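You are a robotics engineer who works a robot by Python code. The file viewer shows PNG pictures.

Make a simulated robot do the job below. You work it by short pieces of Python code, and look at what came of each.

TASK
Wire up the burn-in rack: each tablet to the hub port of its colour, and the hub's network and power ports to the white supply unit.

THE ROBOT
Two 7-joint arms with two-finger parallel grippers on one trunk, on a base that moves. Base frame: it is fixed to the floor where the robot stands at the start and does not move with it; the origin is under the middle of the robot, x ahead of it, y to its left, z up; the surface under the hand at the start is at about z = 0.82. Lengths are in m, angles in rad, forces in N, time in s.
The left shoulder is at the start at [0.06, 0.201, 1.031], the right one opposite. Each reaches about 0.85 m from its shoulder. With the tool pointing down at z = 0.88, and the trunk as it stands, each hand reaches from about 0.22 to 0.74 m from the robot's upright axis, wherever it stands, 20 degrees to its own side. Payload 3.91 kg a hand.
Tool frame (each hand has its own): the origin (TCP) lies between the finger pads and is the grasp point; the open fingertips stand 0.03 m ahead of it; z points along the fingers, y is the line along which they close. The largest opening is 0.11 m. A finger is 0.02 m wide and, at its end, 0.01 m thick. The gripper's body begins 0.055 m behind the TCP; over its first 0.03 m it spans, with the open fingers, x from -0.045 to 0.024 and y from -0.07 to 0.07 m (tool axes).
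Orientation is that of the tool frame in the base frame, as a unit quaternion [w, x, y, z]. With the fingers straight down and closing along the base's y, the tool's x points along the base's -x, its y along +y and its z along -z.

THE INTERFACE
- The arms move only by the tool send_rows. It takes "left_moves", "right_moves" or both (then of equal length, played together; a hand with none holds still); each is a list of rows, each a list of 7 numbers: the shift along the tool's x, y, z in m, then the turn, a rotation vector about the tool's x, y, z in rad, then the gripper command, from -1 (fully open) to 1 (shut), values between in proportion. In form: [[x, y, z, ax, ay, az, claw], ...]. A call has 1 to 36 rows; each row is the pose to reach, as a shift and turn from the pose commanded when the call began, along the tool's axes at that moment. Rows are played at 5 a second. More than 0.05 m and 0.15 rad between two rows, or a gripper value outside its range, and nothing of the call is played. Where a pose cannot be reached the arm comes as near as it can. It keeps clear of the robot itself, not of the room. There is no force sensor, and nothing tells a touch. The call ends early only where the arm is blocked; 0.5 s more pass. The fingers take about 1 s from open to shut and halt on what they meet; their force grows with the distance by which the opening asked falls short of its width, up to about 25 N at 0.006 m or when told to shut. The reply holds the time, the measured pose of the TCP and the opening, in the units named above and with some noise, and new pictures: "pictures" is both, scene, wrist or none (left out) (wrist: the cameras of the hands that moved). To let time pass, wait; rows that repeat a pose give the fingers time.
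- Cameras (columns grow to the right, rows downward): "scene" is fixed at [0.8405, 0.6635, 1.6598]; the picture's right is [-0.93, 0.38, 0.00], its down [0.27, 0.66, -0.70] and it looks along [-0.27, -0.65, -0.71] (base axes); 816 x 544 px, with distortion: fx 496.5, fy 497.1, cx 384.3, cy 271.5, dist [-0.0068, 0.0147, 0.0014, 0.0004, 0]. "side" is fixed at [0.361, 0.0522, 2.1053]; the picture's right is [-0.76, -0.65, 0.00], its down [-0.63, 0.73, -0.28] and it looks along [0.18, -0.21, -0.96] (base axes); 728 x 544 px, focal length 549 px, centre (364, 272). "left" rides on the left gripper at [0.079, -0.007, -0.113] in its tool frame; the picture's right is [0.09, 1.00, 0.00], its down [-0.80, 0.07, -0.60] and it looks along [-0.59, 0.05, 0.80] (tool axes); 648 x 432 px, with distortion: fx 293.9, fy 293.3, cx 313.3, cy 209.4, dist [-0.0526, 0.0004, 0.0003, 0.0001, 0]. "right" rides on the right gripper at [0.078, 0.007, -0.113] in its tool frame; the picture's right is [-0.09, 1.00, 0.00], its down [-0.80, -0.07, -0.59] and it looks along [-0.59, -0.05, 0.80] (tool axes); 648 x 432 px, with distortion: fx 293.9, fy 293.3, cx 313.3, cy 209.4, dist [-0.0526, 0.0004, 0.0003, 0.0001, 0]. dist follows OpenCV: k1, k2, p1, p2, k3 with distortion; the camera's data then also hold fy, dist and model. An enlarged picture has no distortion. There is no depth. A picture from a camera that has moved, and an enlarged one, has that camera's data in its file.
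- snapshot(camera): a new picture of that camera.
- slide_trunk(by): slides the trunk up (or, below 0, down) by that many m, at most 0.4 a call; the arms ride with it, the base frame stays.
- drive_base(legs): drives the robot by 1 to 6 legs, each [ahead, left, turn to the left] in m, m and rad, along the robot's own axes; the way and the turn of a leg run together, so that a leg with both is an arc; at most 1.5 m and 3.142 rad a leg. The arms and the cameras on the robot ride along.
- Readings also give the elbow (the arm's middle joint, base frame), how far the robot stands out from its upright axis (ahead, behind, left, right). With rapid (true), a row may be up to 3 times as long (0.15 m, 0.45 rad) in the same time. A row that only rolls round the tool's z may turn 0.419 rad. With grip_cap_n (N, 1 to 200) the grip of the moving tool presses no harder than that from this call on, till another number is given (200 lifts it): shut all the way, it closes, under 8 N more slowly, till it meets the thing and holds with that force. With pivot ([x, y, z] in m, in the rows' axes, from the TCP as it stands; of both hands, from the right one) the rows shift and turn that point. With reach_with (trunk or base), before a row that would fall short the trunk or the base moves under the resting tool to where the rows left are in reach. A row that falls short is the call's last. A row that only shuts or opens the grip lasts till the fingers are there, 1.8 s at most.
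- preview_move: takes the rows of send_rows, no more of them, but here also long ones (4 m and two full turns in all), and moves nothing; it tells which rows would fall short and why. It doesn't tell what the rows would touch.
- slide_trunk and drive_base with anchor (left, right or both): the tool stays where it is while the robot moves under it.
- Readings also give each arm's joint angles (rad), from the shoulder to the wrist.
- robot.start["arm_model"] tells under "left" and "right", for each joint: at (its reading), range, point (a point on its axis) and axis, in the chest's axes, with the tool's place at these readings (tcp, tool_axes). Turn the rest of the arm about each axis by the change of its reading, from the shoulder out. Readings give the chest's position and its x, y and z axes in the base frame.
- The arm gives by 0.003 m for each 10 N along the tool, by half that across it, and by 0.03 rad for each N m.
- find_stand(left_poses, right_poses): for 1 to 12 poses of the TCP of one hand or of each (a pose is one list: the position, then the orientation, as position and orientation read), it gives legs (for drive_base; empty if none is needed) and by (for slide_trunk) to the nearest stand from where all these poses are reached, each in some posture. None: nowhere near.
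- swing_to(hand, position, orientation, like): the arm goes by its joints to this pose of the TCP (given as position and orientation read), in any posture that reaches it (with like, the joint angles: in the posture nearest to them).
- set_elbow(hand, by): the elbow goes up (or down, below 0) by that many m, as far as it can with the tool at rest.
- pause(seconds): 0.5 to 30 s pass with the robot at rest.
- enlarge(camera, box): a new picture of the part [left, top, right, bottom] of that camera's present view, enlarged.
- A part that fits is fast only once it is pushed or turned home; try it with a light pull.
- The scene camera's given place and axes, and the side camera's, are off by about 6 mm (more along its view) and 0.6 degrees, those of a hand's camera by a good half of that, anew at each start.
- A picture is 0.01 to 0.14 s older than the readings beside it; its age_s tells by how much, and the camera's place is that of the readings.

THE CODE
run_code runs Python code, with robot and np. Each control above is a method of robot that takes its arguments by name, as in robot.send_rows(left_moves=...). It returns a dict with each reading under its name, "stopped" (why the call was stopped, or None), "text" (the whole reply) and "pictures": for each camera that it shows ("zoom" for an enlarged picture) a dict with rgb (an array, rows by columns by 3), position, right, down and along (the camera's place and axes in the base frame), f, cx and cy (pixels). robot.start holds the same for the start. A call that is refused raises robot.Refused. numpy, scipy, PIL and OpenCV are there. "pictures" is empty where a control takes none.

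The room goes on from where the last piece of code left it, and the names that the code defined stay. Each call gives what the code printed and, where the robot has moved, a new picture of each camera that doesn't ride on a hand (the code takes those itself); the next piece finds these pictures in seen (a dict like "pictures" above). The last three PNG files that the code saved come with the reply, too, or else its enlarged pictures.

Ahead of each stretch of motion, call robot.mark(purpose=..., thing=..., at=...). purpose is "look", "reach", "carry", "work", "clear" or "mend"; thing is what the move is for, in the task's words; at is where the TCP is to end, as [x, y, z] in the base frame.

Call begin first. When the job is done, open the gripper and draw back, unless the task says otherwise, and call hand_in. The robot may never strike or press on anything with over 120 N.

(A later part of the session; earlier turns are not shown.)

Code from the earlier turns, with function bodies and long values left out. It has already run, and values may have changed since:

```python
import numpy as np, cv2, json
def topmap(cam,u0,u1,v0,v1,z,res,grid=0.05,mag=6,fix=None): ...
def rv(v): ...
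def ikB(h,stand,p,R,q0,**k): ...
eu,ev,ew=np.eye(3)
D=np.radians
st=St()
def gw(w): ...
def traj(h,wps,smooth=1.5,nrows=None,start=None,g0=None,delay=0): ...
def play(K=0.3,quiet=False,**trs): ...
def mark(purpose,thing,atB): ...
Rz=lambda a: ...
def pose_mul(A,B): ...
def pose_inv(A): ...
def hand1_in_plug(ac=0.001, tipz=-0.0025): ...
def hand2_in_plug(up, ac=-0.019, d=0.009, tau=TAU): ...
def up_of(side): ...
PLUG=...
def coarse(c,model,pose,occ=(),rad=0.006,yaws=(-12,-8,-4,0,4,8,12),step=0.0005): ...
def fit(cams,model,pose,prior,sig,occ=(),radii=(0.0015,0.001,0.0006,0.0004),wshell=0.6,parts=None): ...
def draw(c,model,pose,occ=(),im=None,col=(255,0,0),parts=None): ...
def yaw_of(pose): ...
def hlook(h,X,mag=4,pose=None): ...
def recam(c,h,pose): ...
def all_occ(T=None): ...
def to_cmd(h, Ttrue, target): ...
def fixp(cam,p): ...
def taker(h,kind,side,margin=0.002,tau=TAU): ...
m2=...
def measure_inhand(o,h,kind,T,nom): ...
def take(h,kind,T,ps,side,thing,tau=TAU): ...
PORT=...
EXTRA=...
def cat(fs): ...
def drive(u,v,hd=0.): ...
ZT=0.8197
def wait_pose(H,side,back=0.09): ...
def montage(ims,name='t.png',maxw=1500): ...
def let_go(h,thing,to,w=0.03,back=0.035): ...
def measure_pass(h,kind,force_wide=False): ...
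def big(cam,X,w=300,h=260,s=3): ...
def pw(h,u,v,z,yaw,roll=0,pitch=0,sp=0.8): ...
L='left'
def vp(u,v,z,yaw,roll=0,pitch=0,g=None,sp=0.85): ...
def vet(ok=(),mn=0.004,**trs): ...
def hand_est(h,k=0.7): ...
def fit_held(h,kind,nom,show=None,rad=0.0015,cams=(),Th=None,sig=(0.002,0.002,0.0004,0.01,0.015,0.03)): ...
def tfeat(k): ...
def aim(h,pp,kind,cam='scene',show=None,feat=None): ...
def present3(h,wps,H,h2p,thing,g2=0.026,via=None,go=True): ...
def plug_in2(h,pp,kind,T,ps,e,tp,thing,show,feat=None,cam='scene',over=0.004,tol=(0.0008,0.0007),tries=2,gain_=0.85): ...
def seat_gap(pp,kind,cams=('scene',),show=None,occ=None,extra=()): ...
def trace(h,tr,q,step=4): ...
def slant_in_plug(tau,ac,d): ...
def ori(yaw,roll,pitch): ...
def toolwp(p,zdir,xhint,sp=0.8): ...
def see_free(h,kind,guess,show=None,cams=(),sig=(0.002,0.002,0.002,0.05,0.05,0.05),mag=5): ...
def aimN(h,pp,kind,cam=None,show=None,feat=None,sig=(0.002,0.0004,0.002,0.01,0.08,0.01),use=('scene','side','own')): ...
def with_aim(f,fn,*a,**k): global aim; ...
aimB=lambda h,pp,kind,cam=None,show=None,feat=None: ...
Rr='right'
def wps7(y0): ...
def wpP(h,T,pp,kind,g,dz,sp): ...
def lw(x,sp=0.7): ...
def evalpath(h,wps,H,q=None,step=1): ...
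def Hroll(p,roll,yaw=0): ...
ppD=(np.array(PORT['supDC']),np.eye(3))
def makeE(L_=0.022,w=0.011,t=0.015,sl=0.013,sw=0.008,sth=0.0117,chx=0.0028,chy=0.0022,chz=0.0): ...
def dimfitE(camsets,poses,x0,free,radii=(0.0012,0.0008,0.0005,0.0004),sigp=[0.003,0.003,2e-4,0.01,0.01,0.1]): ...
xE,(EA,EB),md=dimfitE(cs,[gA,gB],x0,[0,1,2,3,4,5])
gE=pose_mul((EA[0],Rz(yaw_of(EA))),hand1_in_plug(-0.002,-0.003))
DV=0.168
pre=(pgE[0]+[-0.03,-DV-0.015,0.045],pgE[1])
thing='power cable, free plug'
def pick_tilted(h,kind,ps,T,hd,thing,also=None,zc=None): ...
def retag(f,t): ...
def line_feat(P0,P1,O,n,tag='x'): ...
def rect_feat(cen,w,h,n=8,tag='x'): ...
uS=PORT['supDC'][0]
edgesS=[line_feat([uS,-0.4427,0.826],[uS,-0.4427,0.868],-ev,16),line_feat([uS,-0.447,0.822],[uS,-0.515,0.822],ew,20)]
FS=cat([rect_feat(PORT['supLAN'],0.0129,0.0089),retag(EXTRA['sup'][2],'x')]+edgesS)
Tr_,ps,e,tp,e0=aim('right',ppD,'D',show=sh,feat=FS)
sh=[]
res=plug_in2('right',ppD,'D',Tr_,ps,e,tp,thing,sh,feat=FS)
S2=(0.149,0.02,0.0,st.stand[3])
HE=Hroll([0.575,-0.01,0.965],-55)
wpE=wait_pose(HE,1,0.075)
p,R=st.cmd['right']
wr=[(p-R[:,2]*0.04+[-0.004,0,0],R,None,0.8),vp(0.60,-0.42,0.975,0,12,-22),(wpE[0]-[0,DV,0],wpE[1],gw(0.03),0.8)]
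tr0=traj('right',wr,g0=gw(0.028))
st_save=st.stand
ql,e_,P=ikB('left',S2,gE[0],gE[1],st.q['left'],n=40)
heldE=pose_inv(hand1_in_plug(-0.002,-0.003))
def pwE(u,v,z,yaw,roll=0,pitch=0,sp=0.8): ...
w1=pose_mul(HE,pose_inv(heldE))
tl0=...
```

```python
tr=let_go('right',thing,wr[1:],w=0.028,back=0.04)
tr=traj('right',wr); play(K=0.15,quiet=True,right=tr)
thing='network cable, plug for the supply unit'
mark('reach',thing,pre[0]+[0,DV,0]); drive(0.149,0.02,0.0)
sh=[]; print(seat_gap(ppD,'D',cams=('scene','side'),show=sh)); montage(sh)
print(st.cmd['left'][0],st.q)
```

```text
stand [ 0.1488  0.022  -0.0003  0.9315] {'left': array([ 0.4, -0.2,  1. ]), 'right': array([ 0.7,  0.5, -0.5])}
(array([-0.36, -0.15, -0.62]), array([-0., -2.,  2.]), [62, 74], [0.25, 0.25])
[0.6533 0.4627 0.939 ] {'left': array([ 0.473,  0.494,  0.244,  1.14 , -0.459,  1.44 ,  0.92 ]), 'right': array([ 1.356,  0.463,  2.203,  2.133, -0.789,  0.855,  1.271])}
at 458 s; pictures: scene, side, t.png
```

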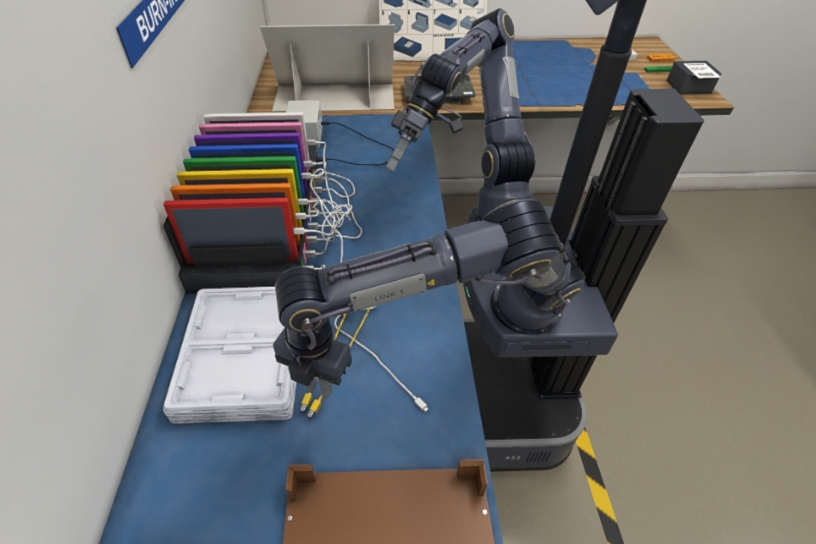

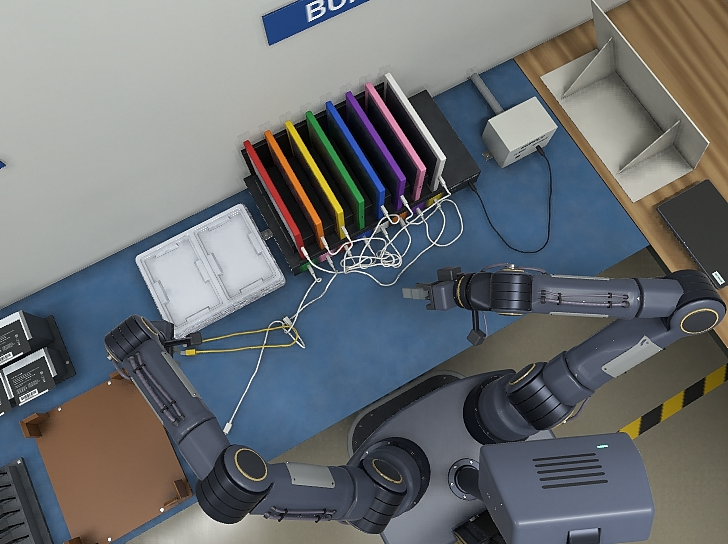

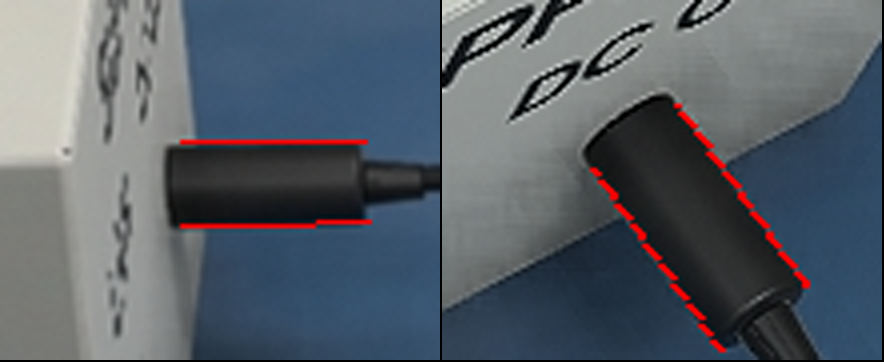

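```python
Th=hand_est('left'); c=recam(hlook('left',(EA[0]+EB[0])/2-EA[1][:,0]*0.004,6),'left',Th); c['step']=2; m=PLUG['E']
gA=coarse(c,m,EA,all_occ(),rad=0.005,yaws=(0,)); d=gA[0]-EA[0]; gB=(EB[0]+d,EB[1]); print(d*1e3)
xE2,(EA2,EB2),md=dimfitE([[c],[c]],[gA,gB],[0.0217,0.0117,0.0137,0.0131,0.0082,0.0113,0.0028,0.0022,0],[0,1,2,3,4,5]); print(np.round(xE2*1e3,2),md)
for p_ in (EA2,EB2): print(p_[0],yaw_of(p_),np.round(np.degrees([np.arcsin(p_[1][2,0]),np.arcsin(p_[1][2,1])]),1))
m2=makeE(*xE2); montage([cv2.resize(draw(c,m2,EB2,im=draw(c,m2,EA2)),None,fx=2,fy=2,interpolation=cv2.INTER_CUBIC)])
```

```text
Traceback (most recent call last):
  File "code224", line 3, in <module>
    gA=coarse(c,m,EA,all_occ(),rad=0.005,yaws=(0,)); d=gA[0]-EA[0]; gB=(EB[0]+d,EB[1]); print(d*1e3)
  File "code23", line 86, in coarse
    gg=gdir(c[key],q,N[None]).mean(2)*model.get('pol',-1); s=np.sqrt(np.clip(gg,0,None)).mean(1) if model.get('pol',-1) else 0; i=s.argmax()
                                                                                                                                  ^^^^^^^^
AttributeError: 'int' object has no attribute 'argmax'
at 458 s; pictures: 1564_zoom.png
```

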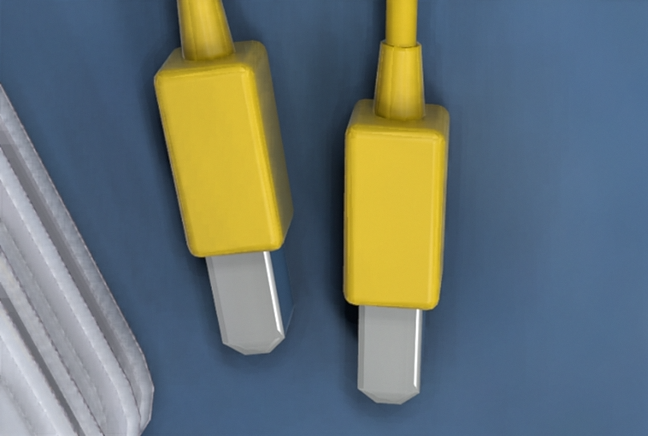

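```python
_coarse0=coarse
def coarse(c,model,pose,occ=(),rad=0.006,yaws=(-12,-8,-4,0,4,8,12),**k):
    if model.get('pol',-1)!=0: return _coarse0(c,model,pose,occ,rad=rad,yaws=yaws,**k)
    if 'yel' not in c:
        f=c['rgb'].astype(np.float32); y=np.clip((f[...,0]+f[...,1])/2-f[...,2],0,60)*3
        c['yel']={k_:v for k_,v in c.items() if k_ in ('C','R','f','cx','cy','step','dist','fy')}; c['yel']['rgb']=np.repeat(y[...,None],3,2).astype(np.uint8)
    c2=dict(c['yel'],C=c['C'],R=c['R'])
    return _coarse0(c2,dict(model,pol=-1),pose,occ,rad=rad,yaws=yaws,**k)
print(c.keys())
gA=coarse(c,m,EA,all_occ(),rad=0.005,yaws=(0,)); d=gA[0]-EA[0]; gB=(EB[0]+d,EB[1]); print(d*1e3)
xE2,(EA2,EB2),md=dimfitE([[c],[c]],[gA,gB],[0.0217,0.0117,0.0137,0.0131,0.0082,0.0113,0.0028,0.0022,0],[0,1,2,3,4,5]); print(np.round(xE2*1e3,2),md)
for p_ in (EA2,EB2): print(p_[0],yaw_of(p_),np.round(np.degrees([np.arcsin(p_[1][2,0]),np.arcsin(p_[1][2,1])]),1))
m2=makeE(*xE2); montage([cv2.resize(draw(c,m2,EB2,im=draw(c,m2,EA2)),None,fx=2,fy=2,interpolation=cv2.INTER_CUBIC)])
```

```text
dict_keys(['C', 'R', 'f', 'cx', 'cy', 'rgb', 'step', 'blur3'])
[ 1.7366  1.4085 -0.0157]
[21.52 11.87 14.49 12.44  7.55 14.8   2.8   2.2   0.  ] 0.1846179210982599
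[0.6753 0.4561 0.8269] 65.47079956145399 [0.1 0.6]
[0.6905 0.4434 0.827 ] 75.0979788517988 [ 0.5 -0.6]
at 458 s; pictures: t.png
```

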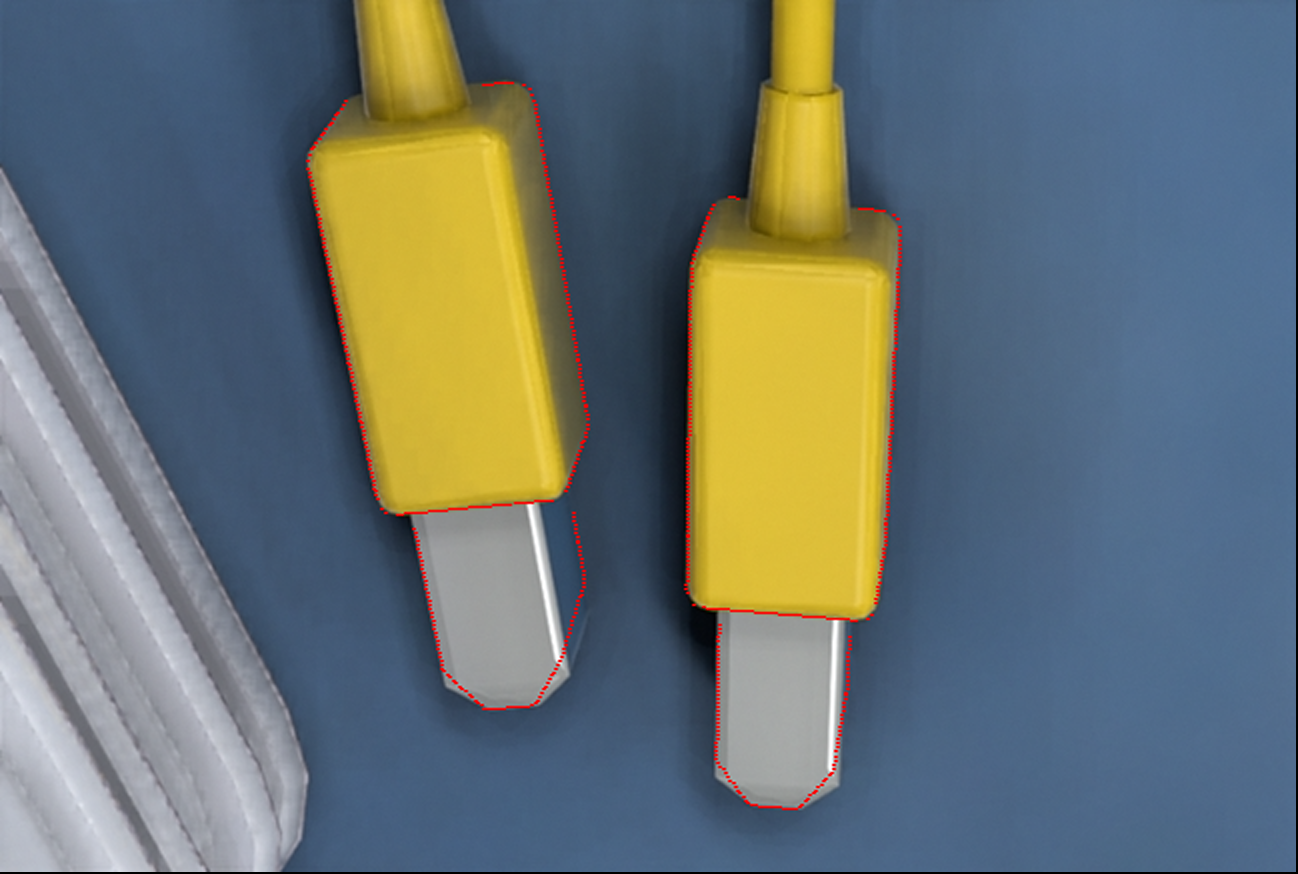

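```python
PLUG['E']=makeE(0.0216,0.0118,0.0142,0.0131,0.008,0.0117,0.0017,0.0021); m=PLUG['E']
PE=(np.r_[EA2[0][:2],ZT+m['t']/2],Rz(yaw_of(EA2)))
def atE(ac,tz,sp): 
    w=to_cmd('left',Th,pose_mul(PE,hand1_in_plug(ac,tz))); return (w[0],w[1],None,sp)
tl=traj('left',[atE(0.022,0.03,0.7),atE(0.0235,0.004,0.45),atE(0.022,-0.003,0.25),atE(0.012,-0.003,0.2),atE(-0.002,-0.003,0.2)],smooth=1)
print(vet(left=tl,ok=('l:table',)),st.w['left'])
mark('reach',thing,tl[-1][0]); play(K=0,left=tl)
Th=hand_est('left'); occ=all_occ({**st.cmd,'left':Th}); c=recam(hlook('left',PE[0]-PE[1][:,0]*0.008,3.5),'left',Th); c['step']=2
g=coarse(c,m,PE,occ,rad=0.003,yaws=(-4,0,4)); p2,info=fit([c],m,g,g,[0.002,0.002,0.0005,0.03,0.03,0.08],occ); rel=pose_mul(pose_inv(Th),p2); print(np.round(rel[0]*1e3,1),yaw_of(p2),info['n'],info['med'])
montage([draw(c,m,p2,occ),big('scene',PE[0],300,300,1.5)])
```

```text
{'left': (9, 0.0, 0.58, 0.06, array([ 0.49,  0.63,  0.22,  1.21, -0.49,  1.25,  0.97]))} {'l:table': (0.0032, 5), 'l:trays': (0.0008, 5)} {'left': {}} every row is in reach
False 0.0183
t=460.6 left at [0.6736 0.4534 0.8531] err mm [-0.7 -1.  -0. ] mrad [ 3.6  6.8 -5.6] w 0.0183 q [ 0.47  0.62  0.2   1.22 -0.48  1.24  0.97]
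[-2.7  0.  26.7] 65.71292768103774 [269] [0.15]
at 461 s; pictures: scene, side, t.png
```

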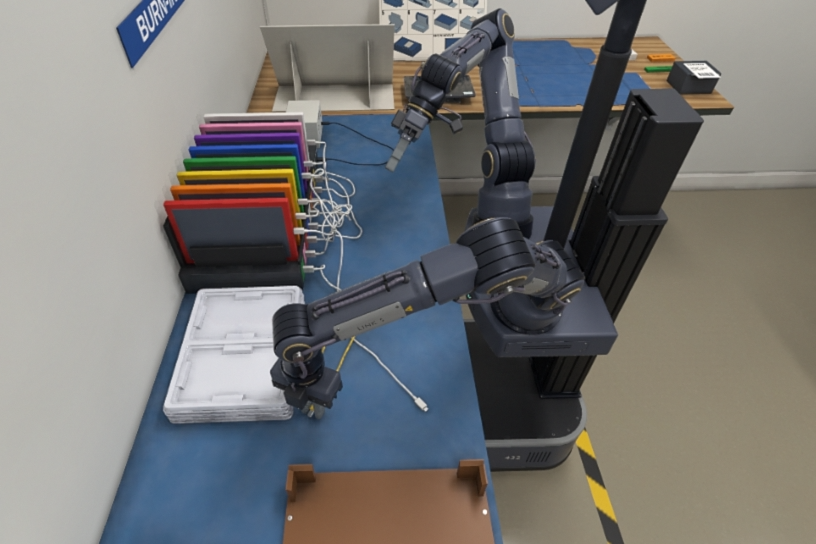

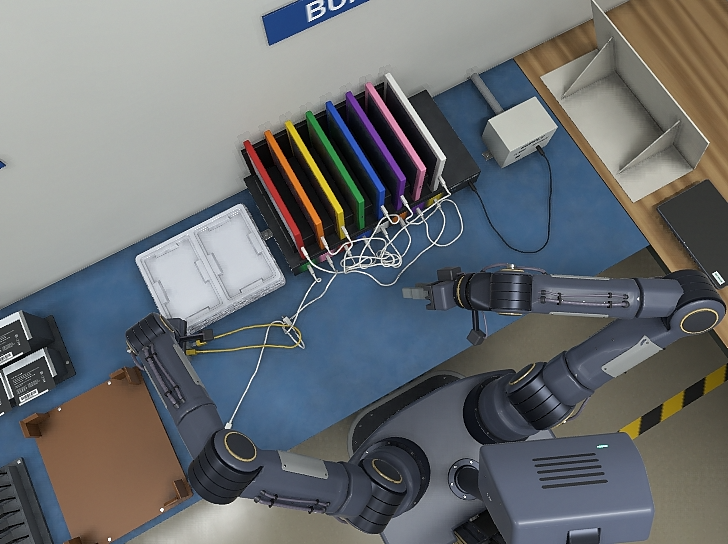

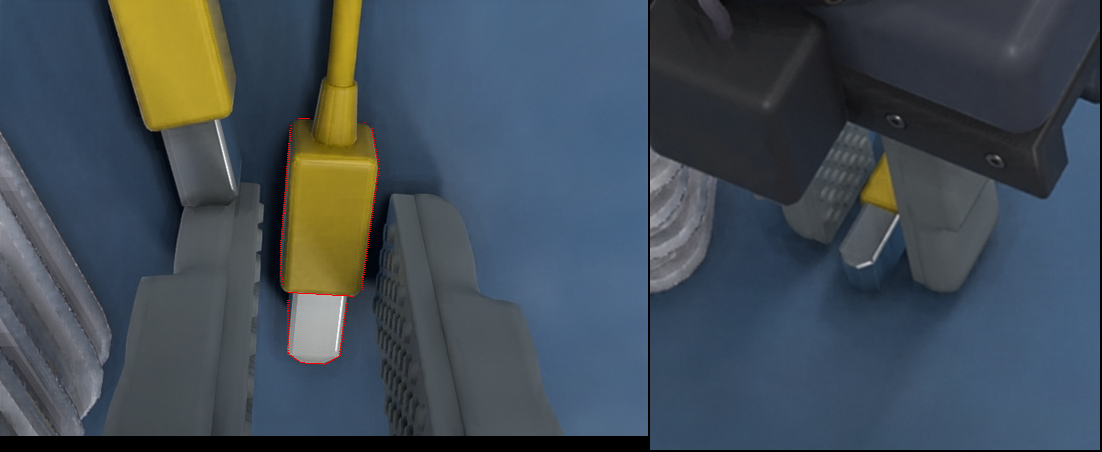

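```python
p,R=st.cmd['left']; play(K=0,quiet=True,left=[(p,R,1.0)])
sh=[]; nom=(np.array([rel[0][0],0,rel[0][2]]),pose_inv(hand1_in_plug())[1]); _=fit_held('left','E',nom,show=sh,cams=('scene',)); montage(sh)
h2p=taker('left','E',1)
wps=[pw(L,0.668,0.452,0.852,65,sp=0.4),pw(L,0.585,0.405,0.90,50),pw(L,0.53,0.22,0.935,20,-20)]
trs=present3('left',wps,HE,h2p,thing,g2=0.03,go=False)
```

```text
in tool [-2.75 -0.04 26.98] mrad [-13. -10.   3.] [235, 6] [0.23, 0.24] 2.44 w 0.0109
  {'left': (20, 0.0, 0.73, 0.11, array([0.28, 0.44, 0.7 , 1.81, 0.41, 0.82, 0.08])), 'right': (21, 0.0, 0.37, 0.08, array([ 1.25,  0.37,  1.98,  2.16, -0.78,  0.68,  1.25]))} {'hands': (0.0164, 20), 'l:table': (0.0084, 0), 'l:trays': (0.0123, 0)} {'left': {}, 'right': {}} every row is in reach
at 461 s; pictures: scene, side, t.png
```

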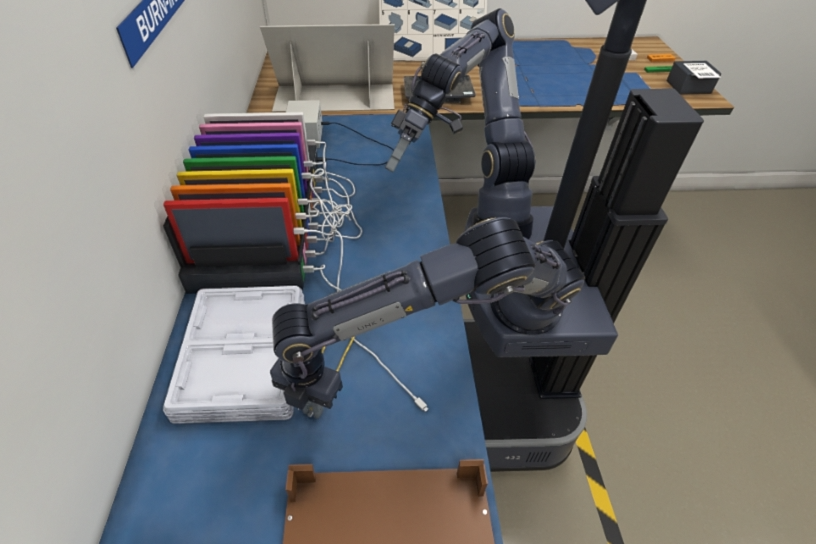

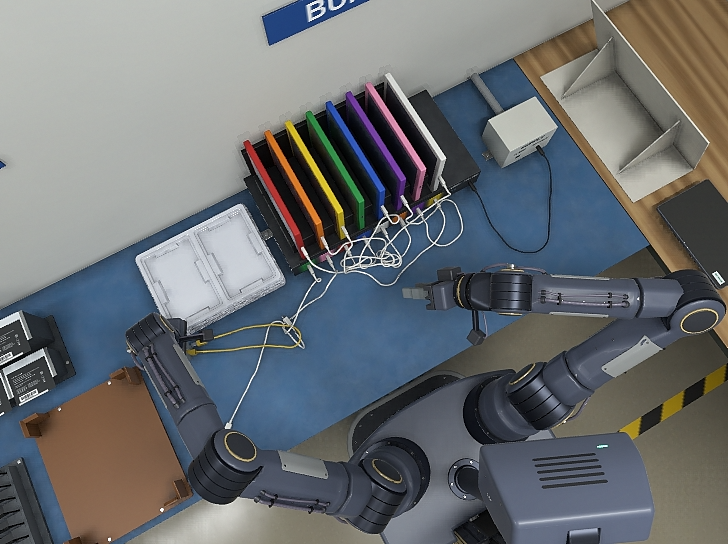

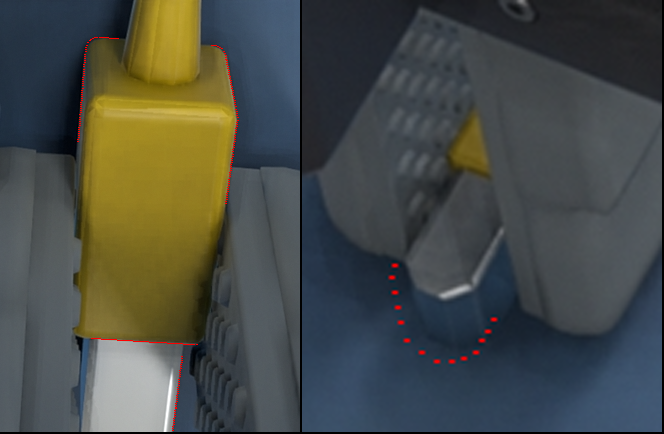

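```python
wps=[pw(L,0.668,0.452,0.852,65,sp=0.4),pw(L,0.58,0.41,0.91,50),pw(L,0.505,0.27,0.95,25,-18),pw(L,0.52,0.11,0.962,6,-42)]
trs=present3('left',wps,HE,h2p,thing,g2=0.03,go=False); q_=trace('left',trs['left'],st.q['left'],3)
assert q_[1]>0.3
present3('left',wps,HE,h2p,thing,g2=0.03); print(st.q)
T,ps,ims=measure_pass('left','E'); print(st.passok); montage(ims)
```

```text
{'left': (21, 0.0, 0.68, 0.11, array([0.2 , 0.41, 0.58, 1.81, 0.48, 0.84, 0.02])), 'right': (22, 0.0, 0.37, 0.08, array([ 1.25,  0.37,  1.98,  2.16, -0.78,  0.68,  1.25]))} {'hands': (0.0164, 21), 'l:table': (0.0084, 0), 'l:trays': (0.0123, 0)} {'left': {}, 'right': {}} every row is in reach
   0 [ 0.47  0.61  0.2   1.21 -0.47  1.25  0.96] [0.38 0.4  1.16] 0.0
   3 [ 0.48  0.42  0.25  1.39 -0.46  1.28  0.87] [0.33 0.39 1.2 ] 0.0
   6 [ 0.52  0.15  0.32  1.66 -0.34  1.25  0.66] [0.25 0.36 1.24] 0.0
   9 [ 0.52 -0.07  0.38  1.87 -0.08  1.2   0.37] [0.19 0.33 1.25] 0.0
   12 [ 0.44 -0.08  0.41  1.95  0.18  1.14  0.18] [0.18 0.33 1.25] 0.0
   15 [0.35 0.06 0.48 1.97 0.4  1.03 0.03] [0.23 0.35 1.25] 0.0
   18 [0.24 0.3  0.56 1.87 0.46 0.89 0.04] [0.31 0.36 1.23] 0.0
   20 [0.2  0.41 0.58 1.81 0.48 0.84 0.02] [0.34 0.35 1.21] 0.0
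  {'left': (21, 0.0, 0.68, 0.11, array([0.2 , 0.41, 0.58, 1.81, 0.48, 0.84, 0.02])), 'right': (22, 0.0, 0.37, 0.08, array([ 1.25,  0.37,  1.98,  2.16, -0.78,  0.68,  1.25]))} {'hands': (0.0164, 21), 'l:table': (0.0084, 0), 'l:trays': (0.0123, 0)} {'left': {}, 'right': {}} every row is in reach
{'left': array([0.192, 0.41 , 0.583, 1.808, 0.48 , 0.838, 0.033]), 'right': array([ 1.255,  0.368,  2.002,  2.159, -0.785,  0.691,  1.255])}
 loc right n 257 med 0.24 dx [-0.8 -0.4 -0.1  3.5  4.1  4.5] sd [0.44 0.21 0.6 ]
 plug [ 0.5739 -0.011   0.9642] shift in grip mm [ 0.1 -0.1 -0.5] mrad [-11.   1.   9.] hand offset [-1.   0.2 -0.1] {'n': [110, 63, 60], 'med': [0.91, 0.26, 0.13], 'score': np.float64(3.72), 's2': np.float64(1.47)}
False
at 466 s; pictures: scene, side, t.png
```

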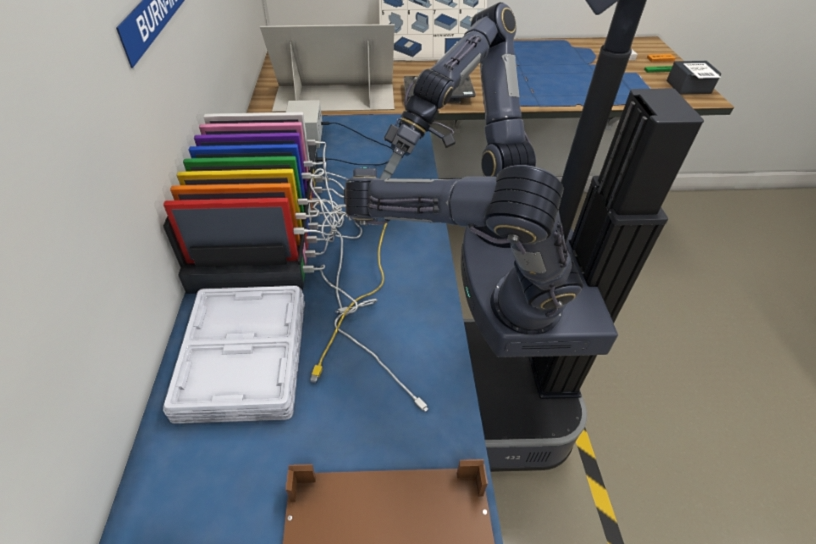

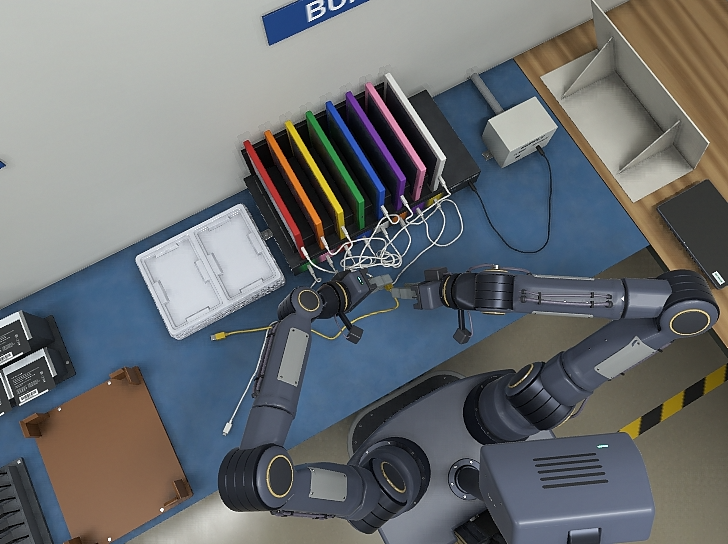

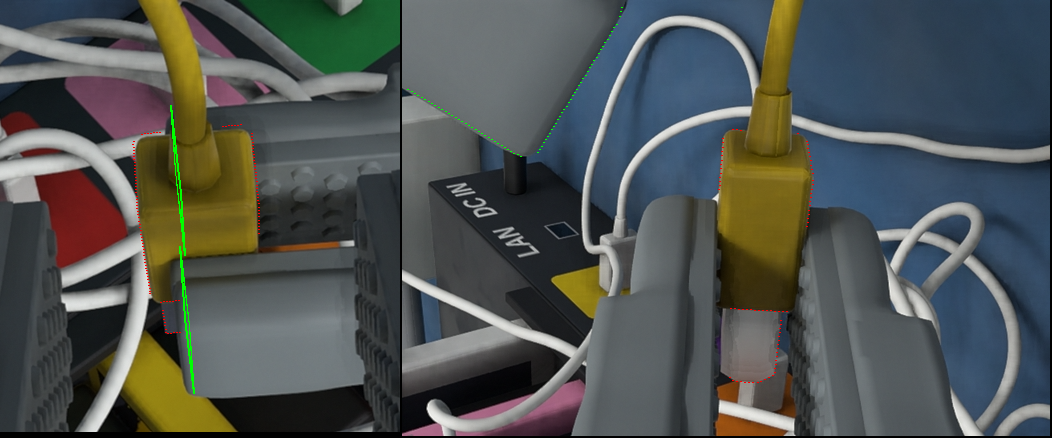

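```python
T,ims=take('left','E',T,ps,1,thing); montage(ims)
```

```text
picker reaches back to -12.9 mm; taker at -23.1, 8.4
t=467.6 right at [ 0.5401 -0.0204  0.9793] err mm [-1.   1.1 -0.6] mrad [ 4.7 -1.6 -0.4] w 0.0295 q [ 1.    0.27  1.66  2.17 -0.76  0.52  1.23]
  taker width 0.013
 loc right n 241 med 0.24 dx [-0.8  0.2 -0.4  6.8  0.1  4. ] sd [0.34 0.17 0.52]
  in taker [-20.3736   0.337   32.421 ] nominal [-19.9999   0.      33.1278] mrad [34. 21.  7.] [117, 109] [0.97, 0.97] 2.63
at 469 s; pictures: scene, side, t.png
```

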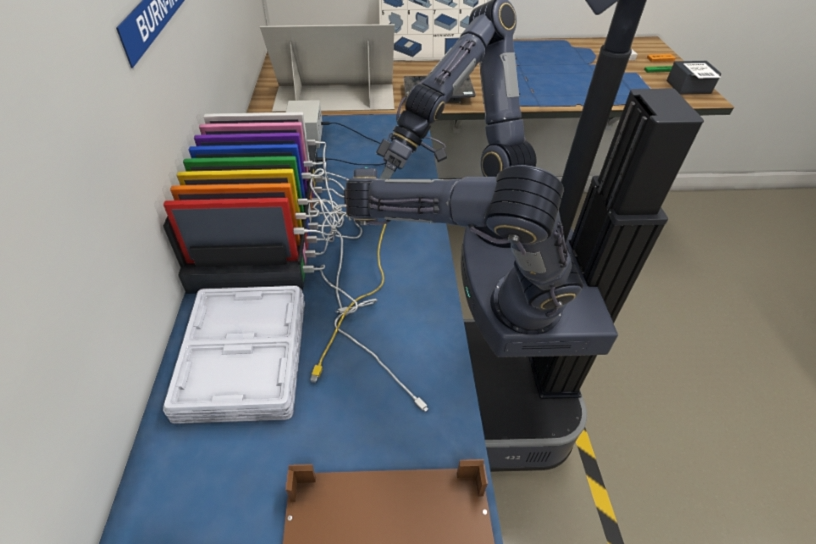

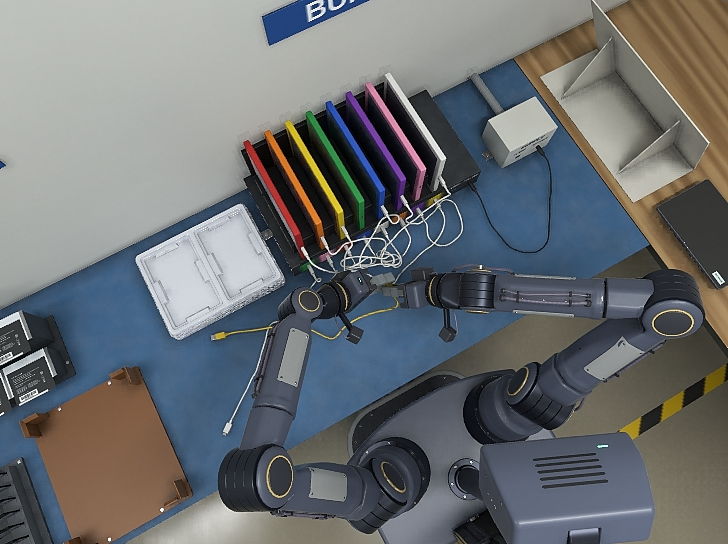

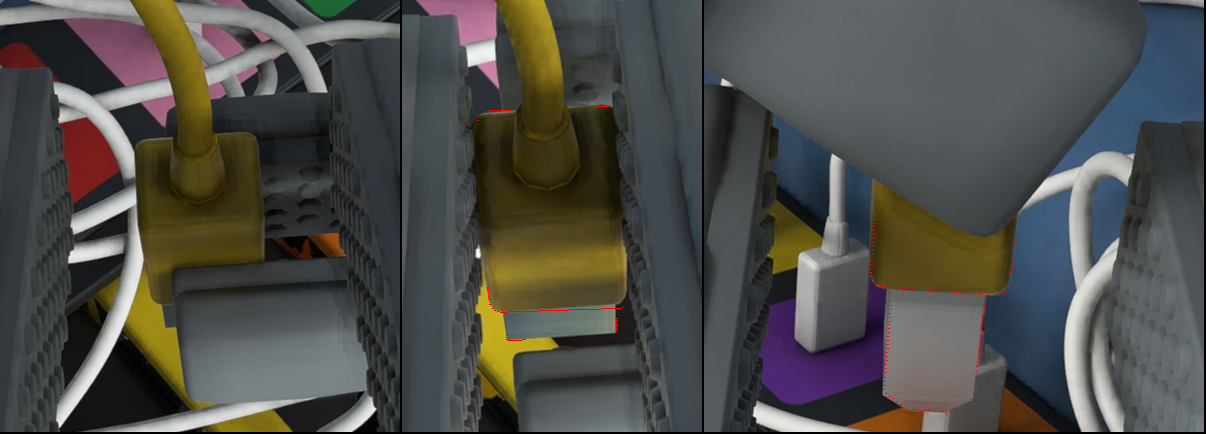

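```python
PLUG['E']=makeE(0.0216,0.0117,0.0139,0.0131,0.008,0.0117,0.0016,0.002)
nomE=pose_inv(hand2_in_plug(up_of(1),-0.0231,0.0084))
ims=measure_inhand('right','left','E',T,(st.held['right'][0],nomE[1]))
pL,RL=st.cmd['left']
tl=traj('left',[(pL-RL[:,2]*0.04,RL,None,0.8),vp(0.575,0.10,0.985,0,-25),vp(0.585,0.15,0.965,0,0,g=gw(0.026))])
tr=traj('right',[pw(Rr,0.56,-0.04,0.955,0,-62,sp=0.6),pw(Rr,0.51,-0.13,0.885,0,-90,sp=0.6)],delay=3)
assert vet(left=tl,right=tr)
mark('carry',thing,tr[-1][0]); play(K=0.15,quiet=True,left=tl,right=tr)
c=hlook('left',[0.61,0.21,0.83],1.8)
montage([c['rgb'],topmap('scene',0.48,0.72,0.0,0.36,ZT+0.005,0.0005,fix=fixp)]+ims[1:],maxw=1900)
```

```text
in taker [-19.6329   0.0939  31.7435] nominal [-20.3736   0.      32.421 ] mrad [-2. 11. 16.] [124, 72] [0.39, 0.91] 2.74
  {'left': (12, 0.0, 0.56, 0.11, array([-0.11,  0.35,  0.38,  1.55, -0.44,  1.45,  0.58])), 'right': (12, 0.0, 0.22, 0.14, array([ 1.47,  0.23,  2.11,  2.44, -1.09,  0.89,  1.3 ]))} {'hands': (0.0053, 0)} {'left': {}, 'right': {}} every row is in reach
at 472 s; pictures: scene, side, t.png
```

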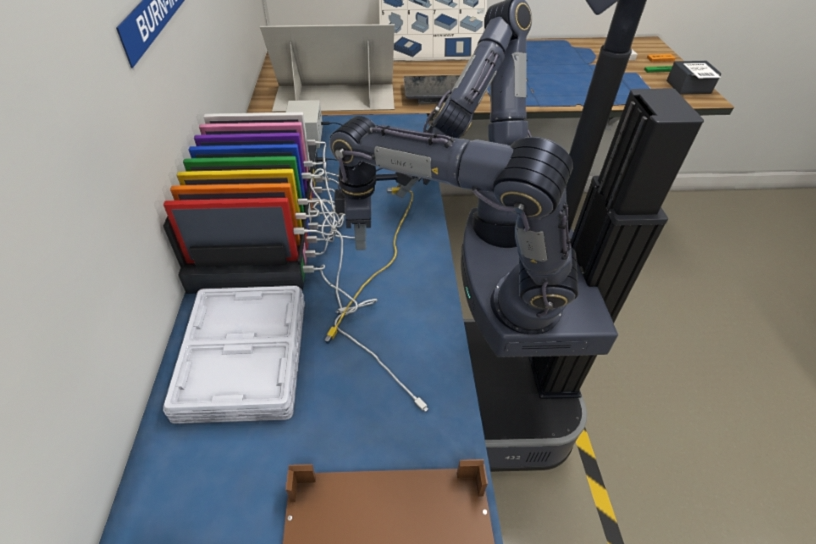

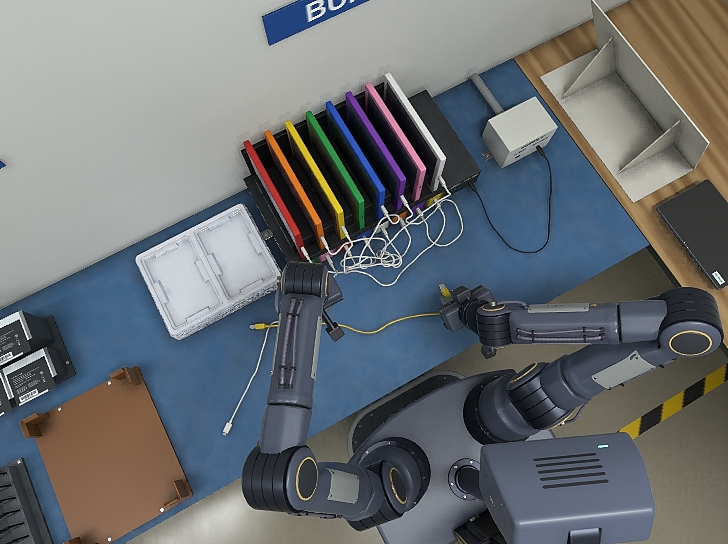

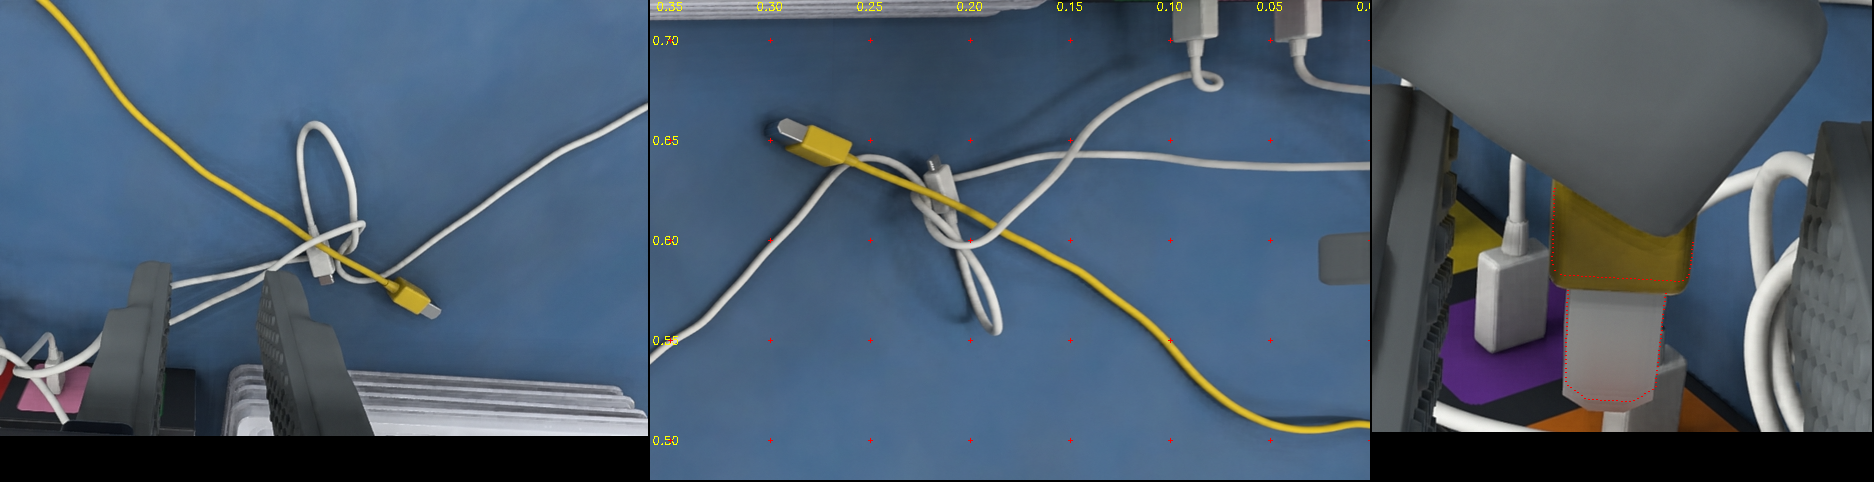

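```python
tr=traj('right',[pw(Rr,0.505,-0.15,0.94,0,-90,sp=0.5),pw(Rr,0.49,-0.235,0.96,0,-90,sp=0.3)])
assert vet(right=tr)
mark('work',thing,tr[-1][0]); play(K=0.15,right=tr)
c=hlook('left',[0.60,0.19,0.83],2.4)
montage([c['rgb'],topmap('scene',0.48,0.72,0.0,0.36,ZT+0.005,0.0005,fix=fixp)],maxw=1900)
```

```text
{'right': (12, 0.0, 0.09, 0.15, array([ 1.5 ,  0.89,  2.48,  2.29, -1.13,  1.68,  1.01]))} {} {'right': {}} every row is in reach
t=475.5 right at [ 0.4562 -0.2342  0.9775] err mm [-0.8  0.8  0.1] mrad [ 6.1 -0.2  4.6] w 0.0129 q [ 1.68  0.78  2.5   2.29 -1.06  1.51  0.93]
at 476 s; pictures: scene, side, t.png
```

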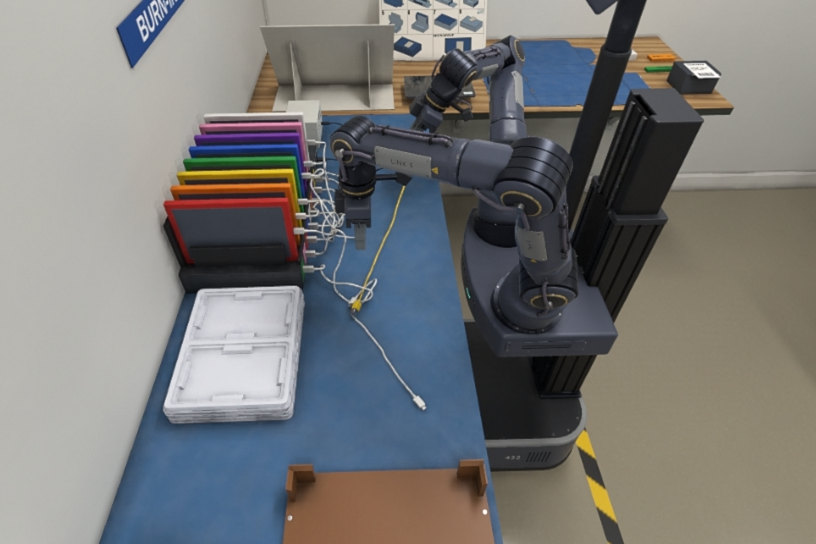

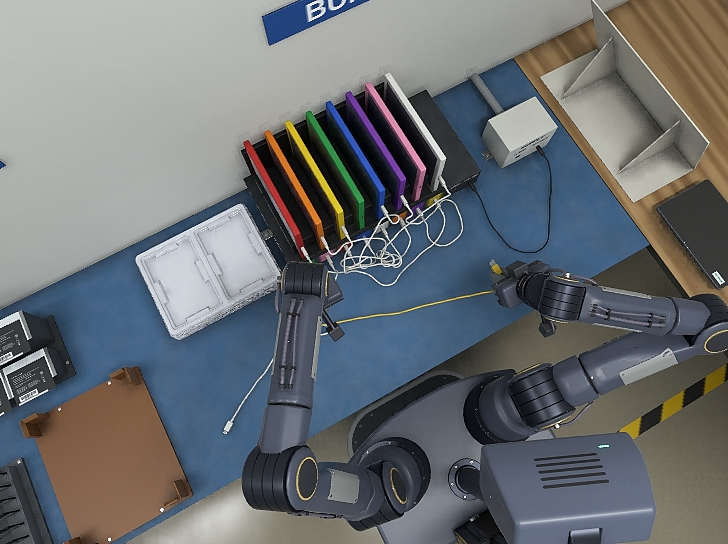

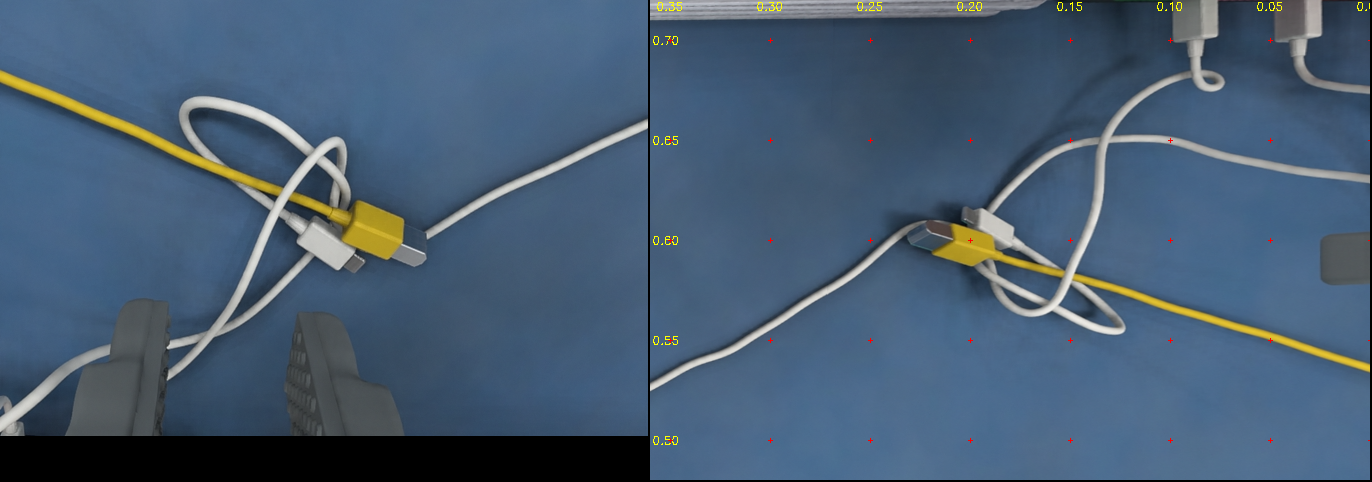

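```python
c=hlook('left',[0.592,0.19,0.835],5)
montage([c['rgb'],big('scene',[0.592,0.185,0.835],300,260,2.4)],maxw=1900)
for wps_ in ([pw(Rr,0.53,-0.30,0.99,0,-90,sp=0.3)],[pw(Rr,0.55,-0.31,0.97,0,-90,sp=0.3),pw(Rr,0.56,-0.42,0.93,0,-90,sp=0.4),pw(Rr,0.58,-0.52,0.89,0,-90,sp=0.4),pw(Rr,0.69,-0.48,0.85,0,-90,sp=0.4)]):
    tr=traj('right',wps_); trace('right',tr,st.q['right'],4)
```

```text
0 [ 1.57  0.85  2.48  2.28 -1.11  1.62  0.97] [ 0.21 -0.5   1.05] 0.0
   4 [ 1.59  0.89  2.43  2.15 -1.16  1.65  0.79] [ 0.2  -0.5   1.04] 0.0
   7 [ 1.67  0.85  2.4   2.07 -1.15  1.59  0.67] [ 0.18 -0.49  1.06] 0.0
   0 [ 1.57  0.85  2.47  2.28 -1.11  1.61  0.97] [ 0.21 -0.5   1.05] 0.0
   4 [ 1.58  0.9   2.38  2.18 -1.2   1.61  0.81] [ 0.21 -0.5   1.04] 0.0
   8 [ 1.67  0.86  2.29  2.06 -1.21  1.5   0.62] [ 0.18 -0.49  1.05] 0.0
   12 [ 1.77  0.93  2.21  1.99 -1.26  1.45  0.41] [ 0.15 -0.5   1.03] 0.0
   16 [ 1.8   1.02  2.13  1.88 -1.32  1.43  0.22] [ 0.14 -0.5   1.  ] 0.0
   20 [ 1.78  1.09  2.05  1.73 -1.38  1.41  0.04] [ 0.15 -0.51  0.98] 0.0
   24 [ 1.66  1.11  1.94  1.63 -1.44  1.37  0.02] [ 0.18 -0.51  0.97] 0.0
   28 [ 1.48  1.13  1.82  1.56 -1.52  1.32  0.09] [ 0.24 -0.52  0.96] 0.0
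   30 [ 1.42  1.14  1.78  1.53 -1.55  1.31  0.11] [ 0.25 -0.51  0.96] 0.0
at 476 s; pictures: t.png
```

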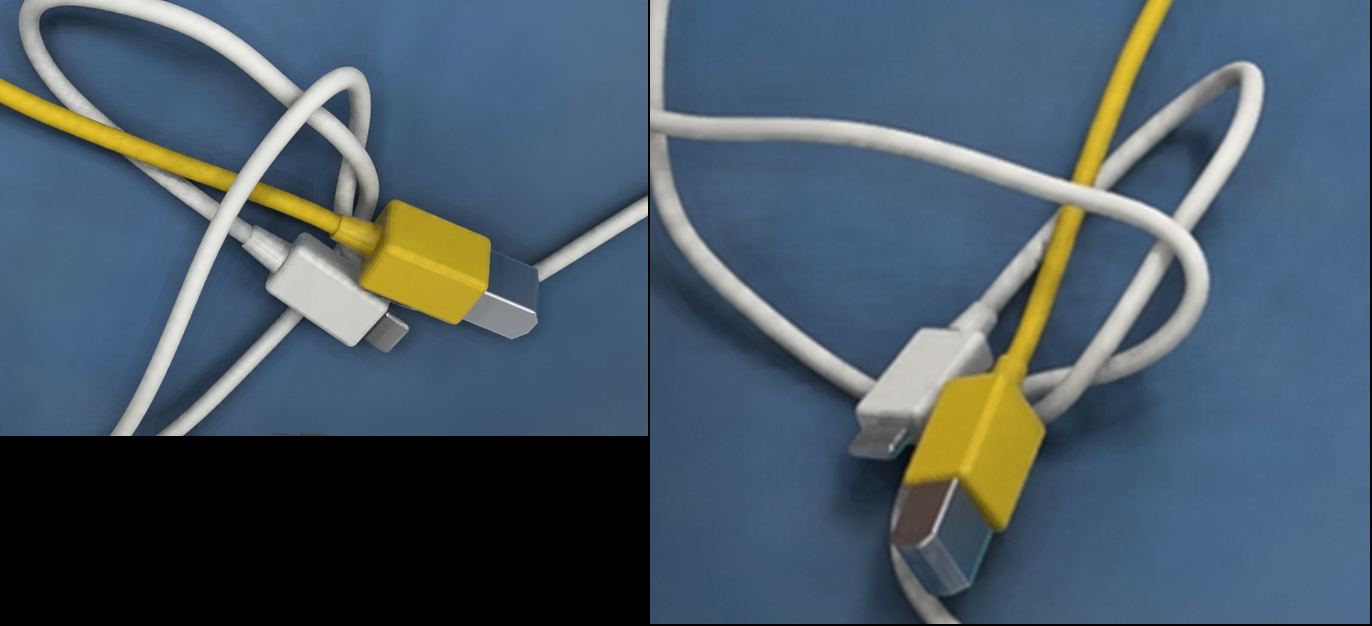

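```python
tr=traj('right',[pw(Rr,0.525,-0.285,1.035,0,-90,sp=0.3)])
assert vet(right=tr)
mark('work',thing,tr[-1][0]); play(K=0.15,right=tr)
c=hlook('left',[0.585,0.16,0.835],2.6)
montage([c['rgb'],big('scene',[0.585,0.15,0.835],400,300,1.6)],maxw=1900)
```

```text
{'right': (10, 0.0001, 0.08, 0.12, array([ 1.62,  0.77,  2.47,  1.96, -1.08,  1.67,  0.69]))} {} {'right': {}} every row is in reach
t=477.8 right at [ 0.491  -0.2849  1.0505] err mm [-1.   0.1 -1.9] mrad [-1.8  0.4  2.5] w 0.0129 q [ 1.65  0.74  2.48  1.96 -1.06  1.64  0.68]
at 478 s; pictures: scene, side, t.png
```

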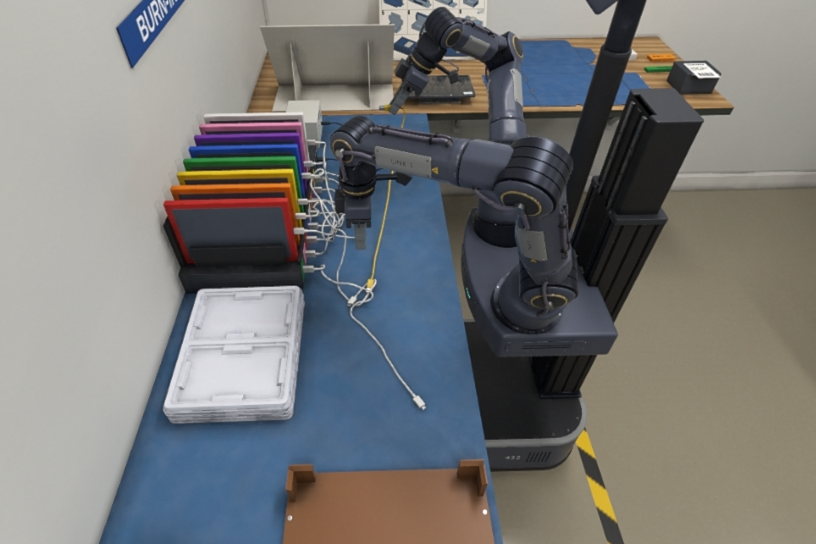

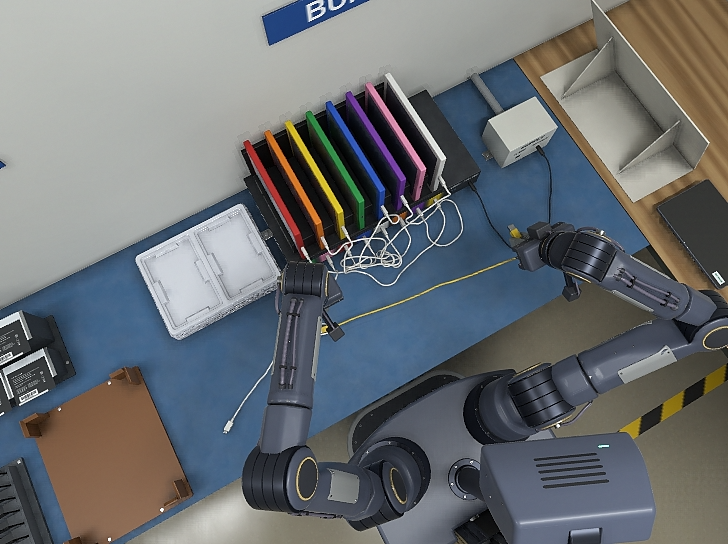

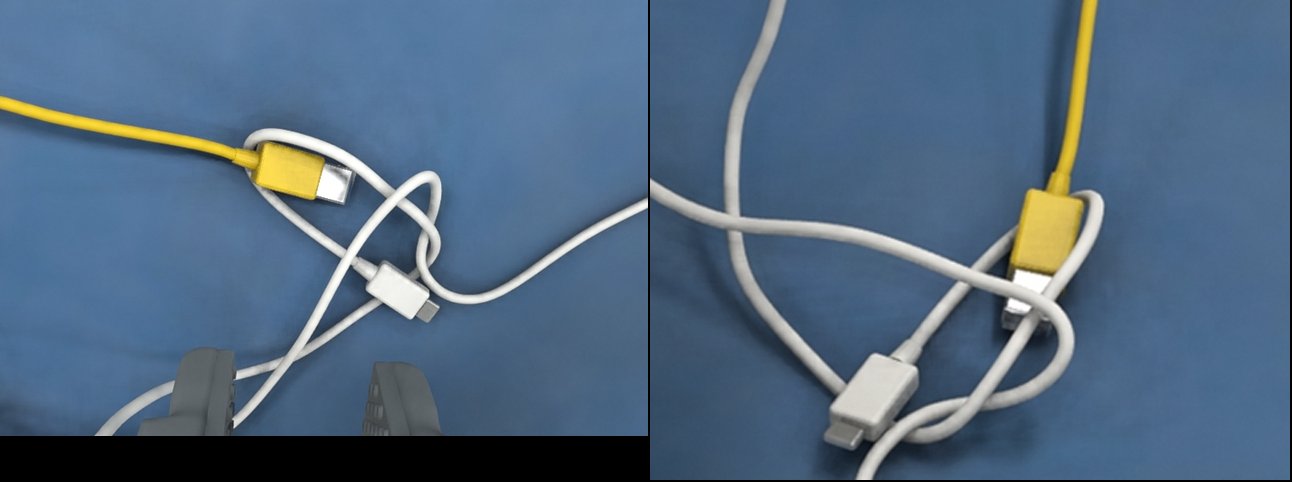

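```python
tr=traj('right',[pw(Rr,0.545,-0.315,1.075,0,-90,sp=0.35),pw(Rr,0.555,-0.375,1.045,0,-90,sp=0.4)])
assert vet(right=tr)
mark('work',thing,tr[-1][0]); play(K=0.15,right=tr)
c=hlook('left',[0.57,0.12,0.835],1.9)
montage([c['rgb'],big('scene',[0.575,0.12,0.835],500,400,1.2)],maxw=1900)
```

```text
{'right': (10, 0.0, 0.09, 0.05, array([ 1.84,  0.7 ,  2.33,  1.74, -1.02,  1.51,  0.29]))} {} {'right': {}} every row is in reach
t=480.4 right at [ 0.5228 -0.3752  1.062 ] err mm [ 0.8 -0.2 -0.4] mrad [-1.8  0.4  2.5] w 0.0129 q [ 1.66  0.81  2.37  1.74 -1.16  1.68  0.38]
at 480 s; pictures: scene, side, t.png
```

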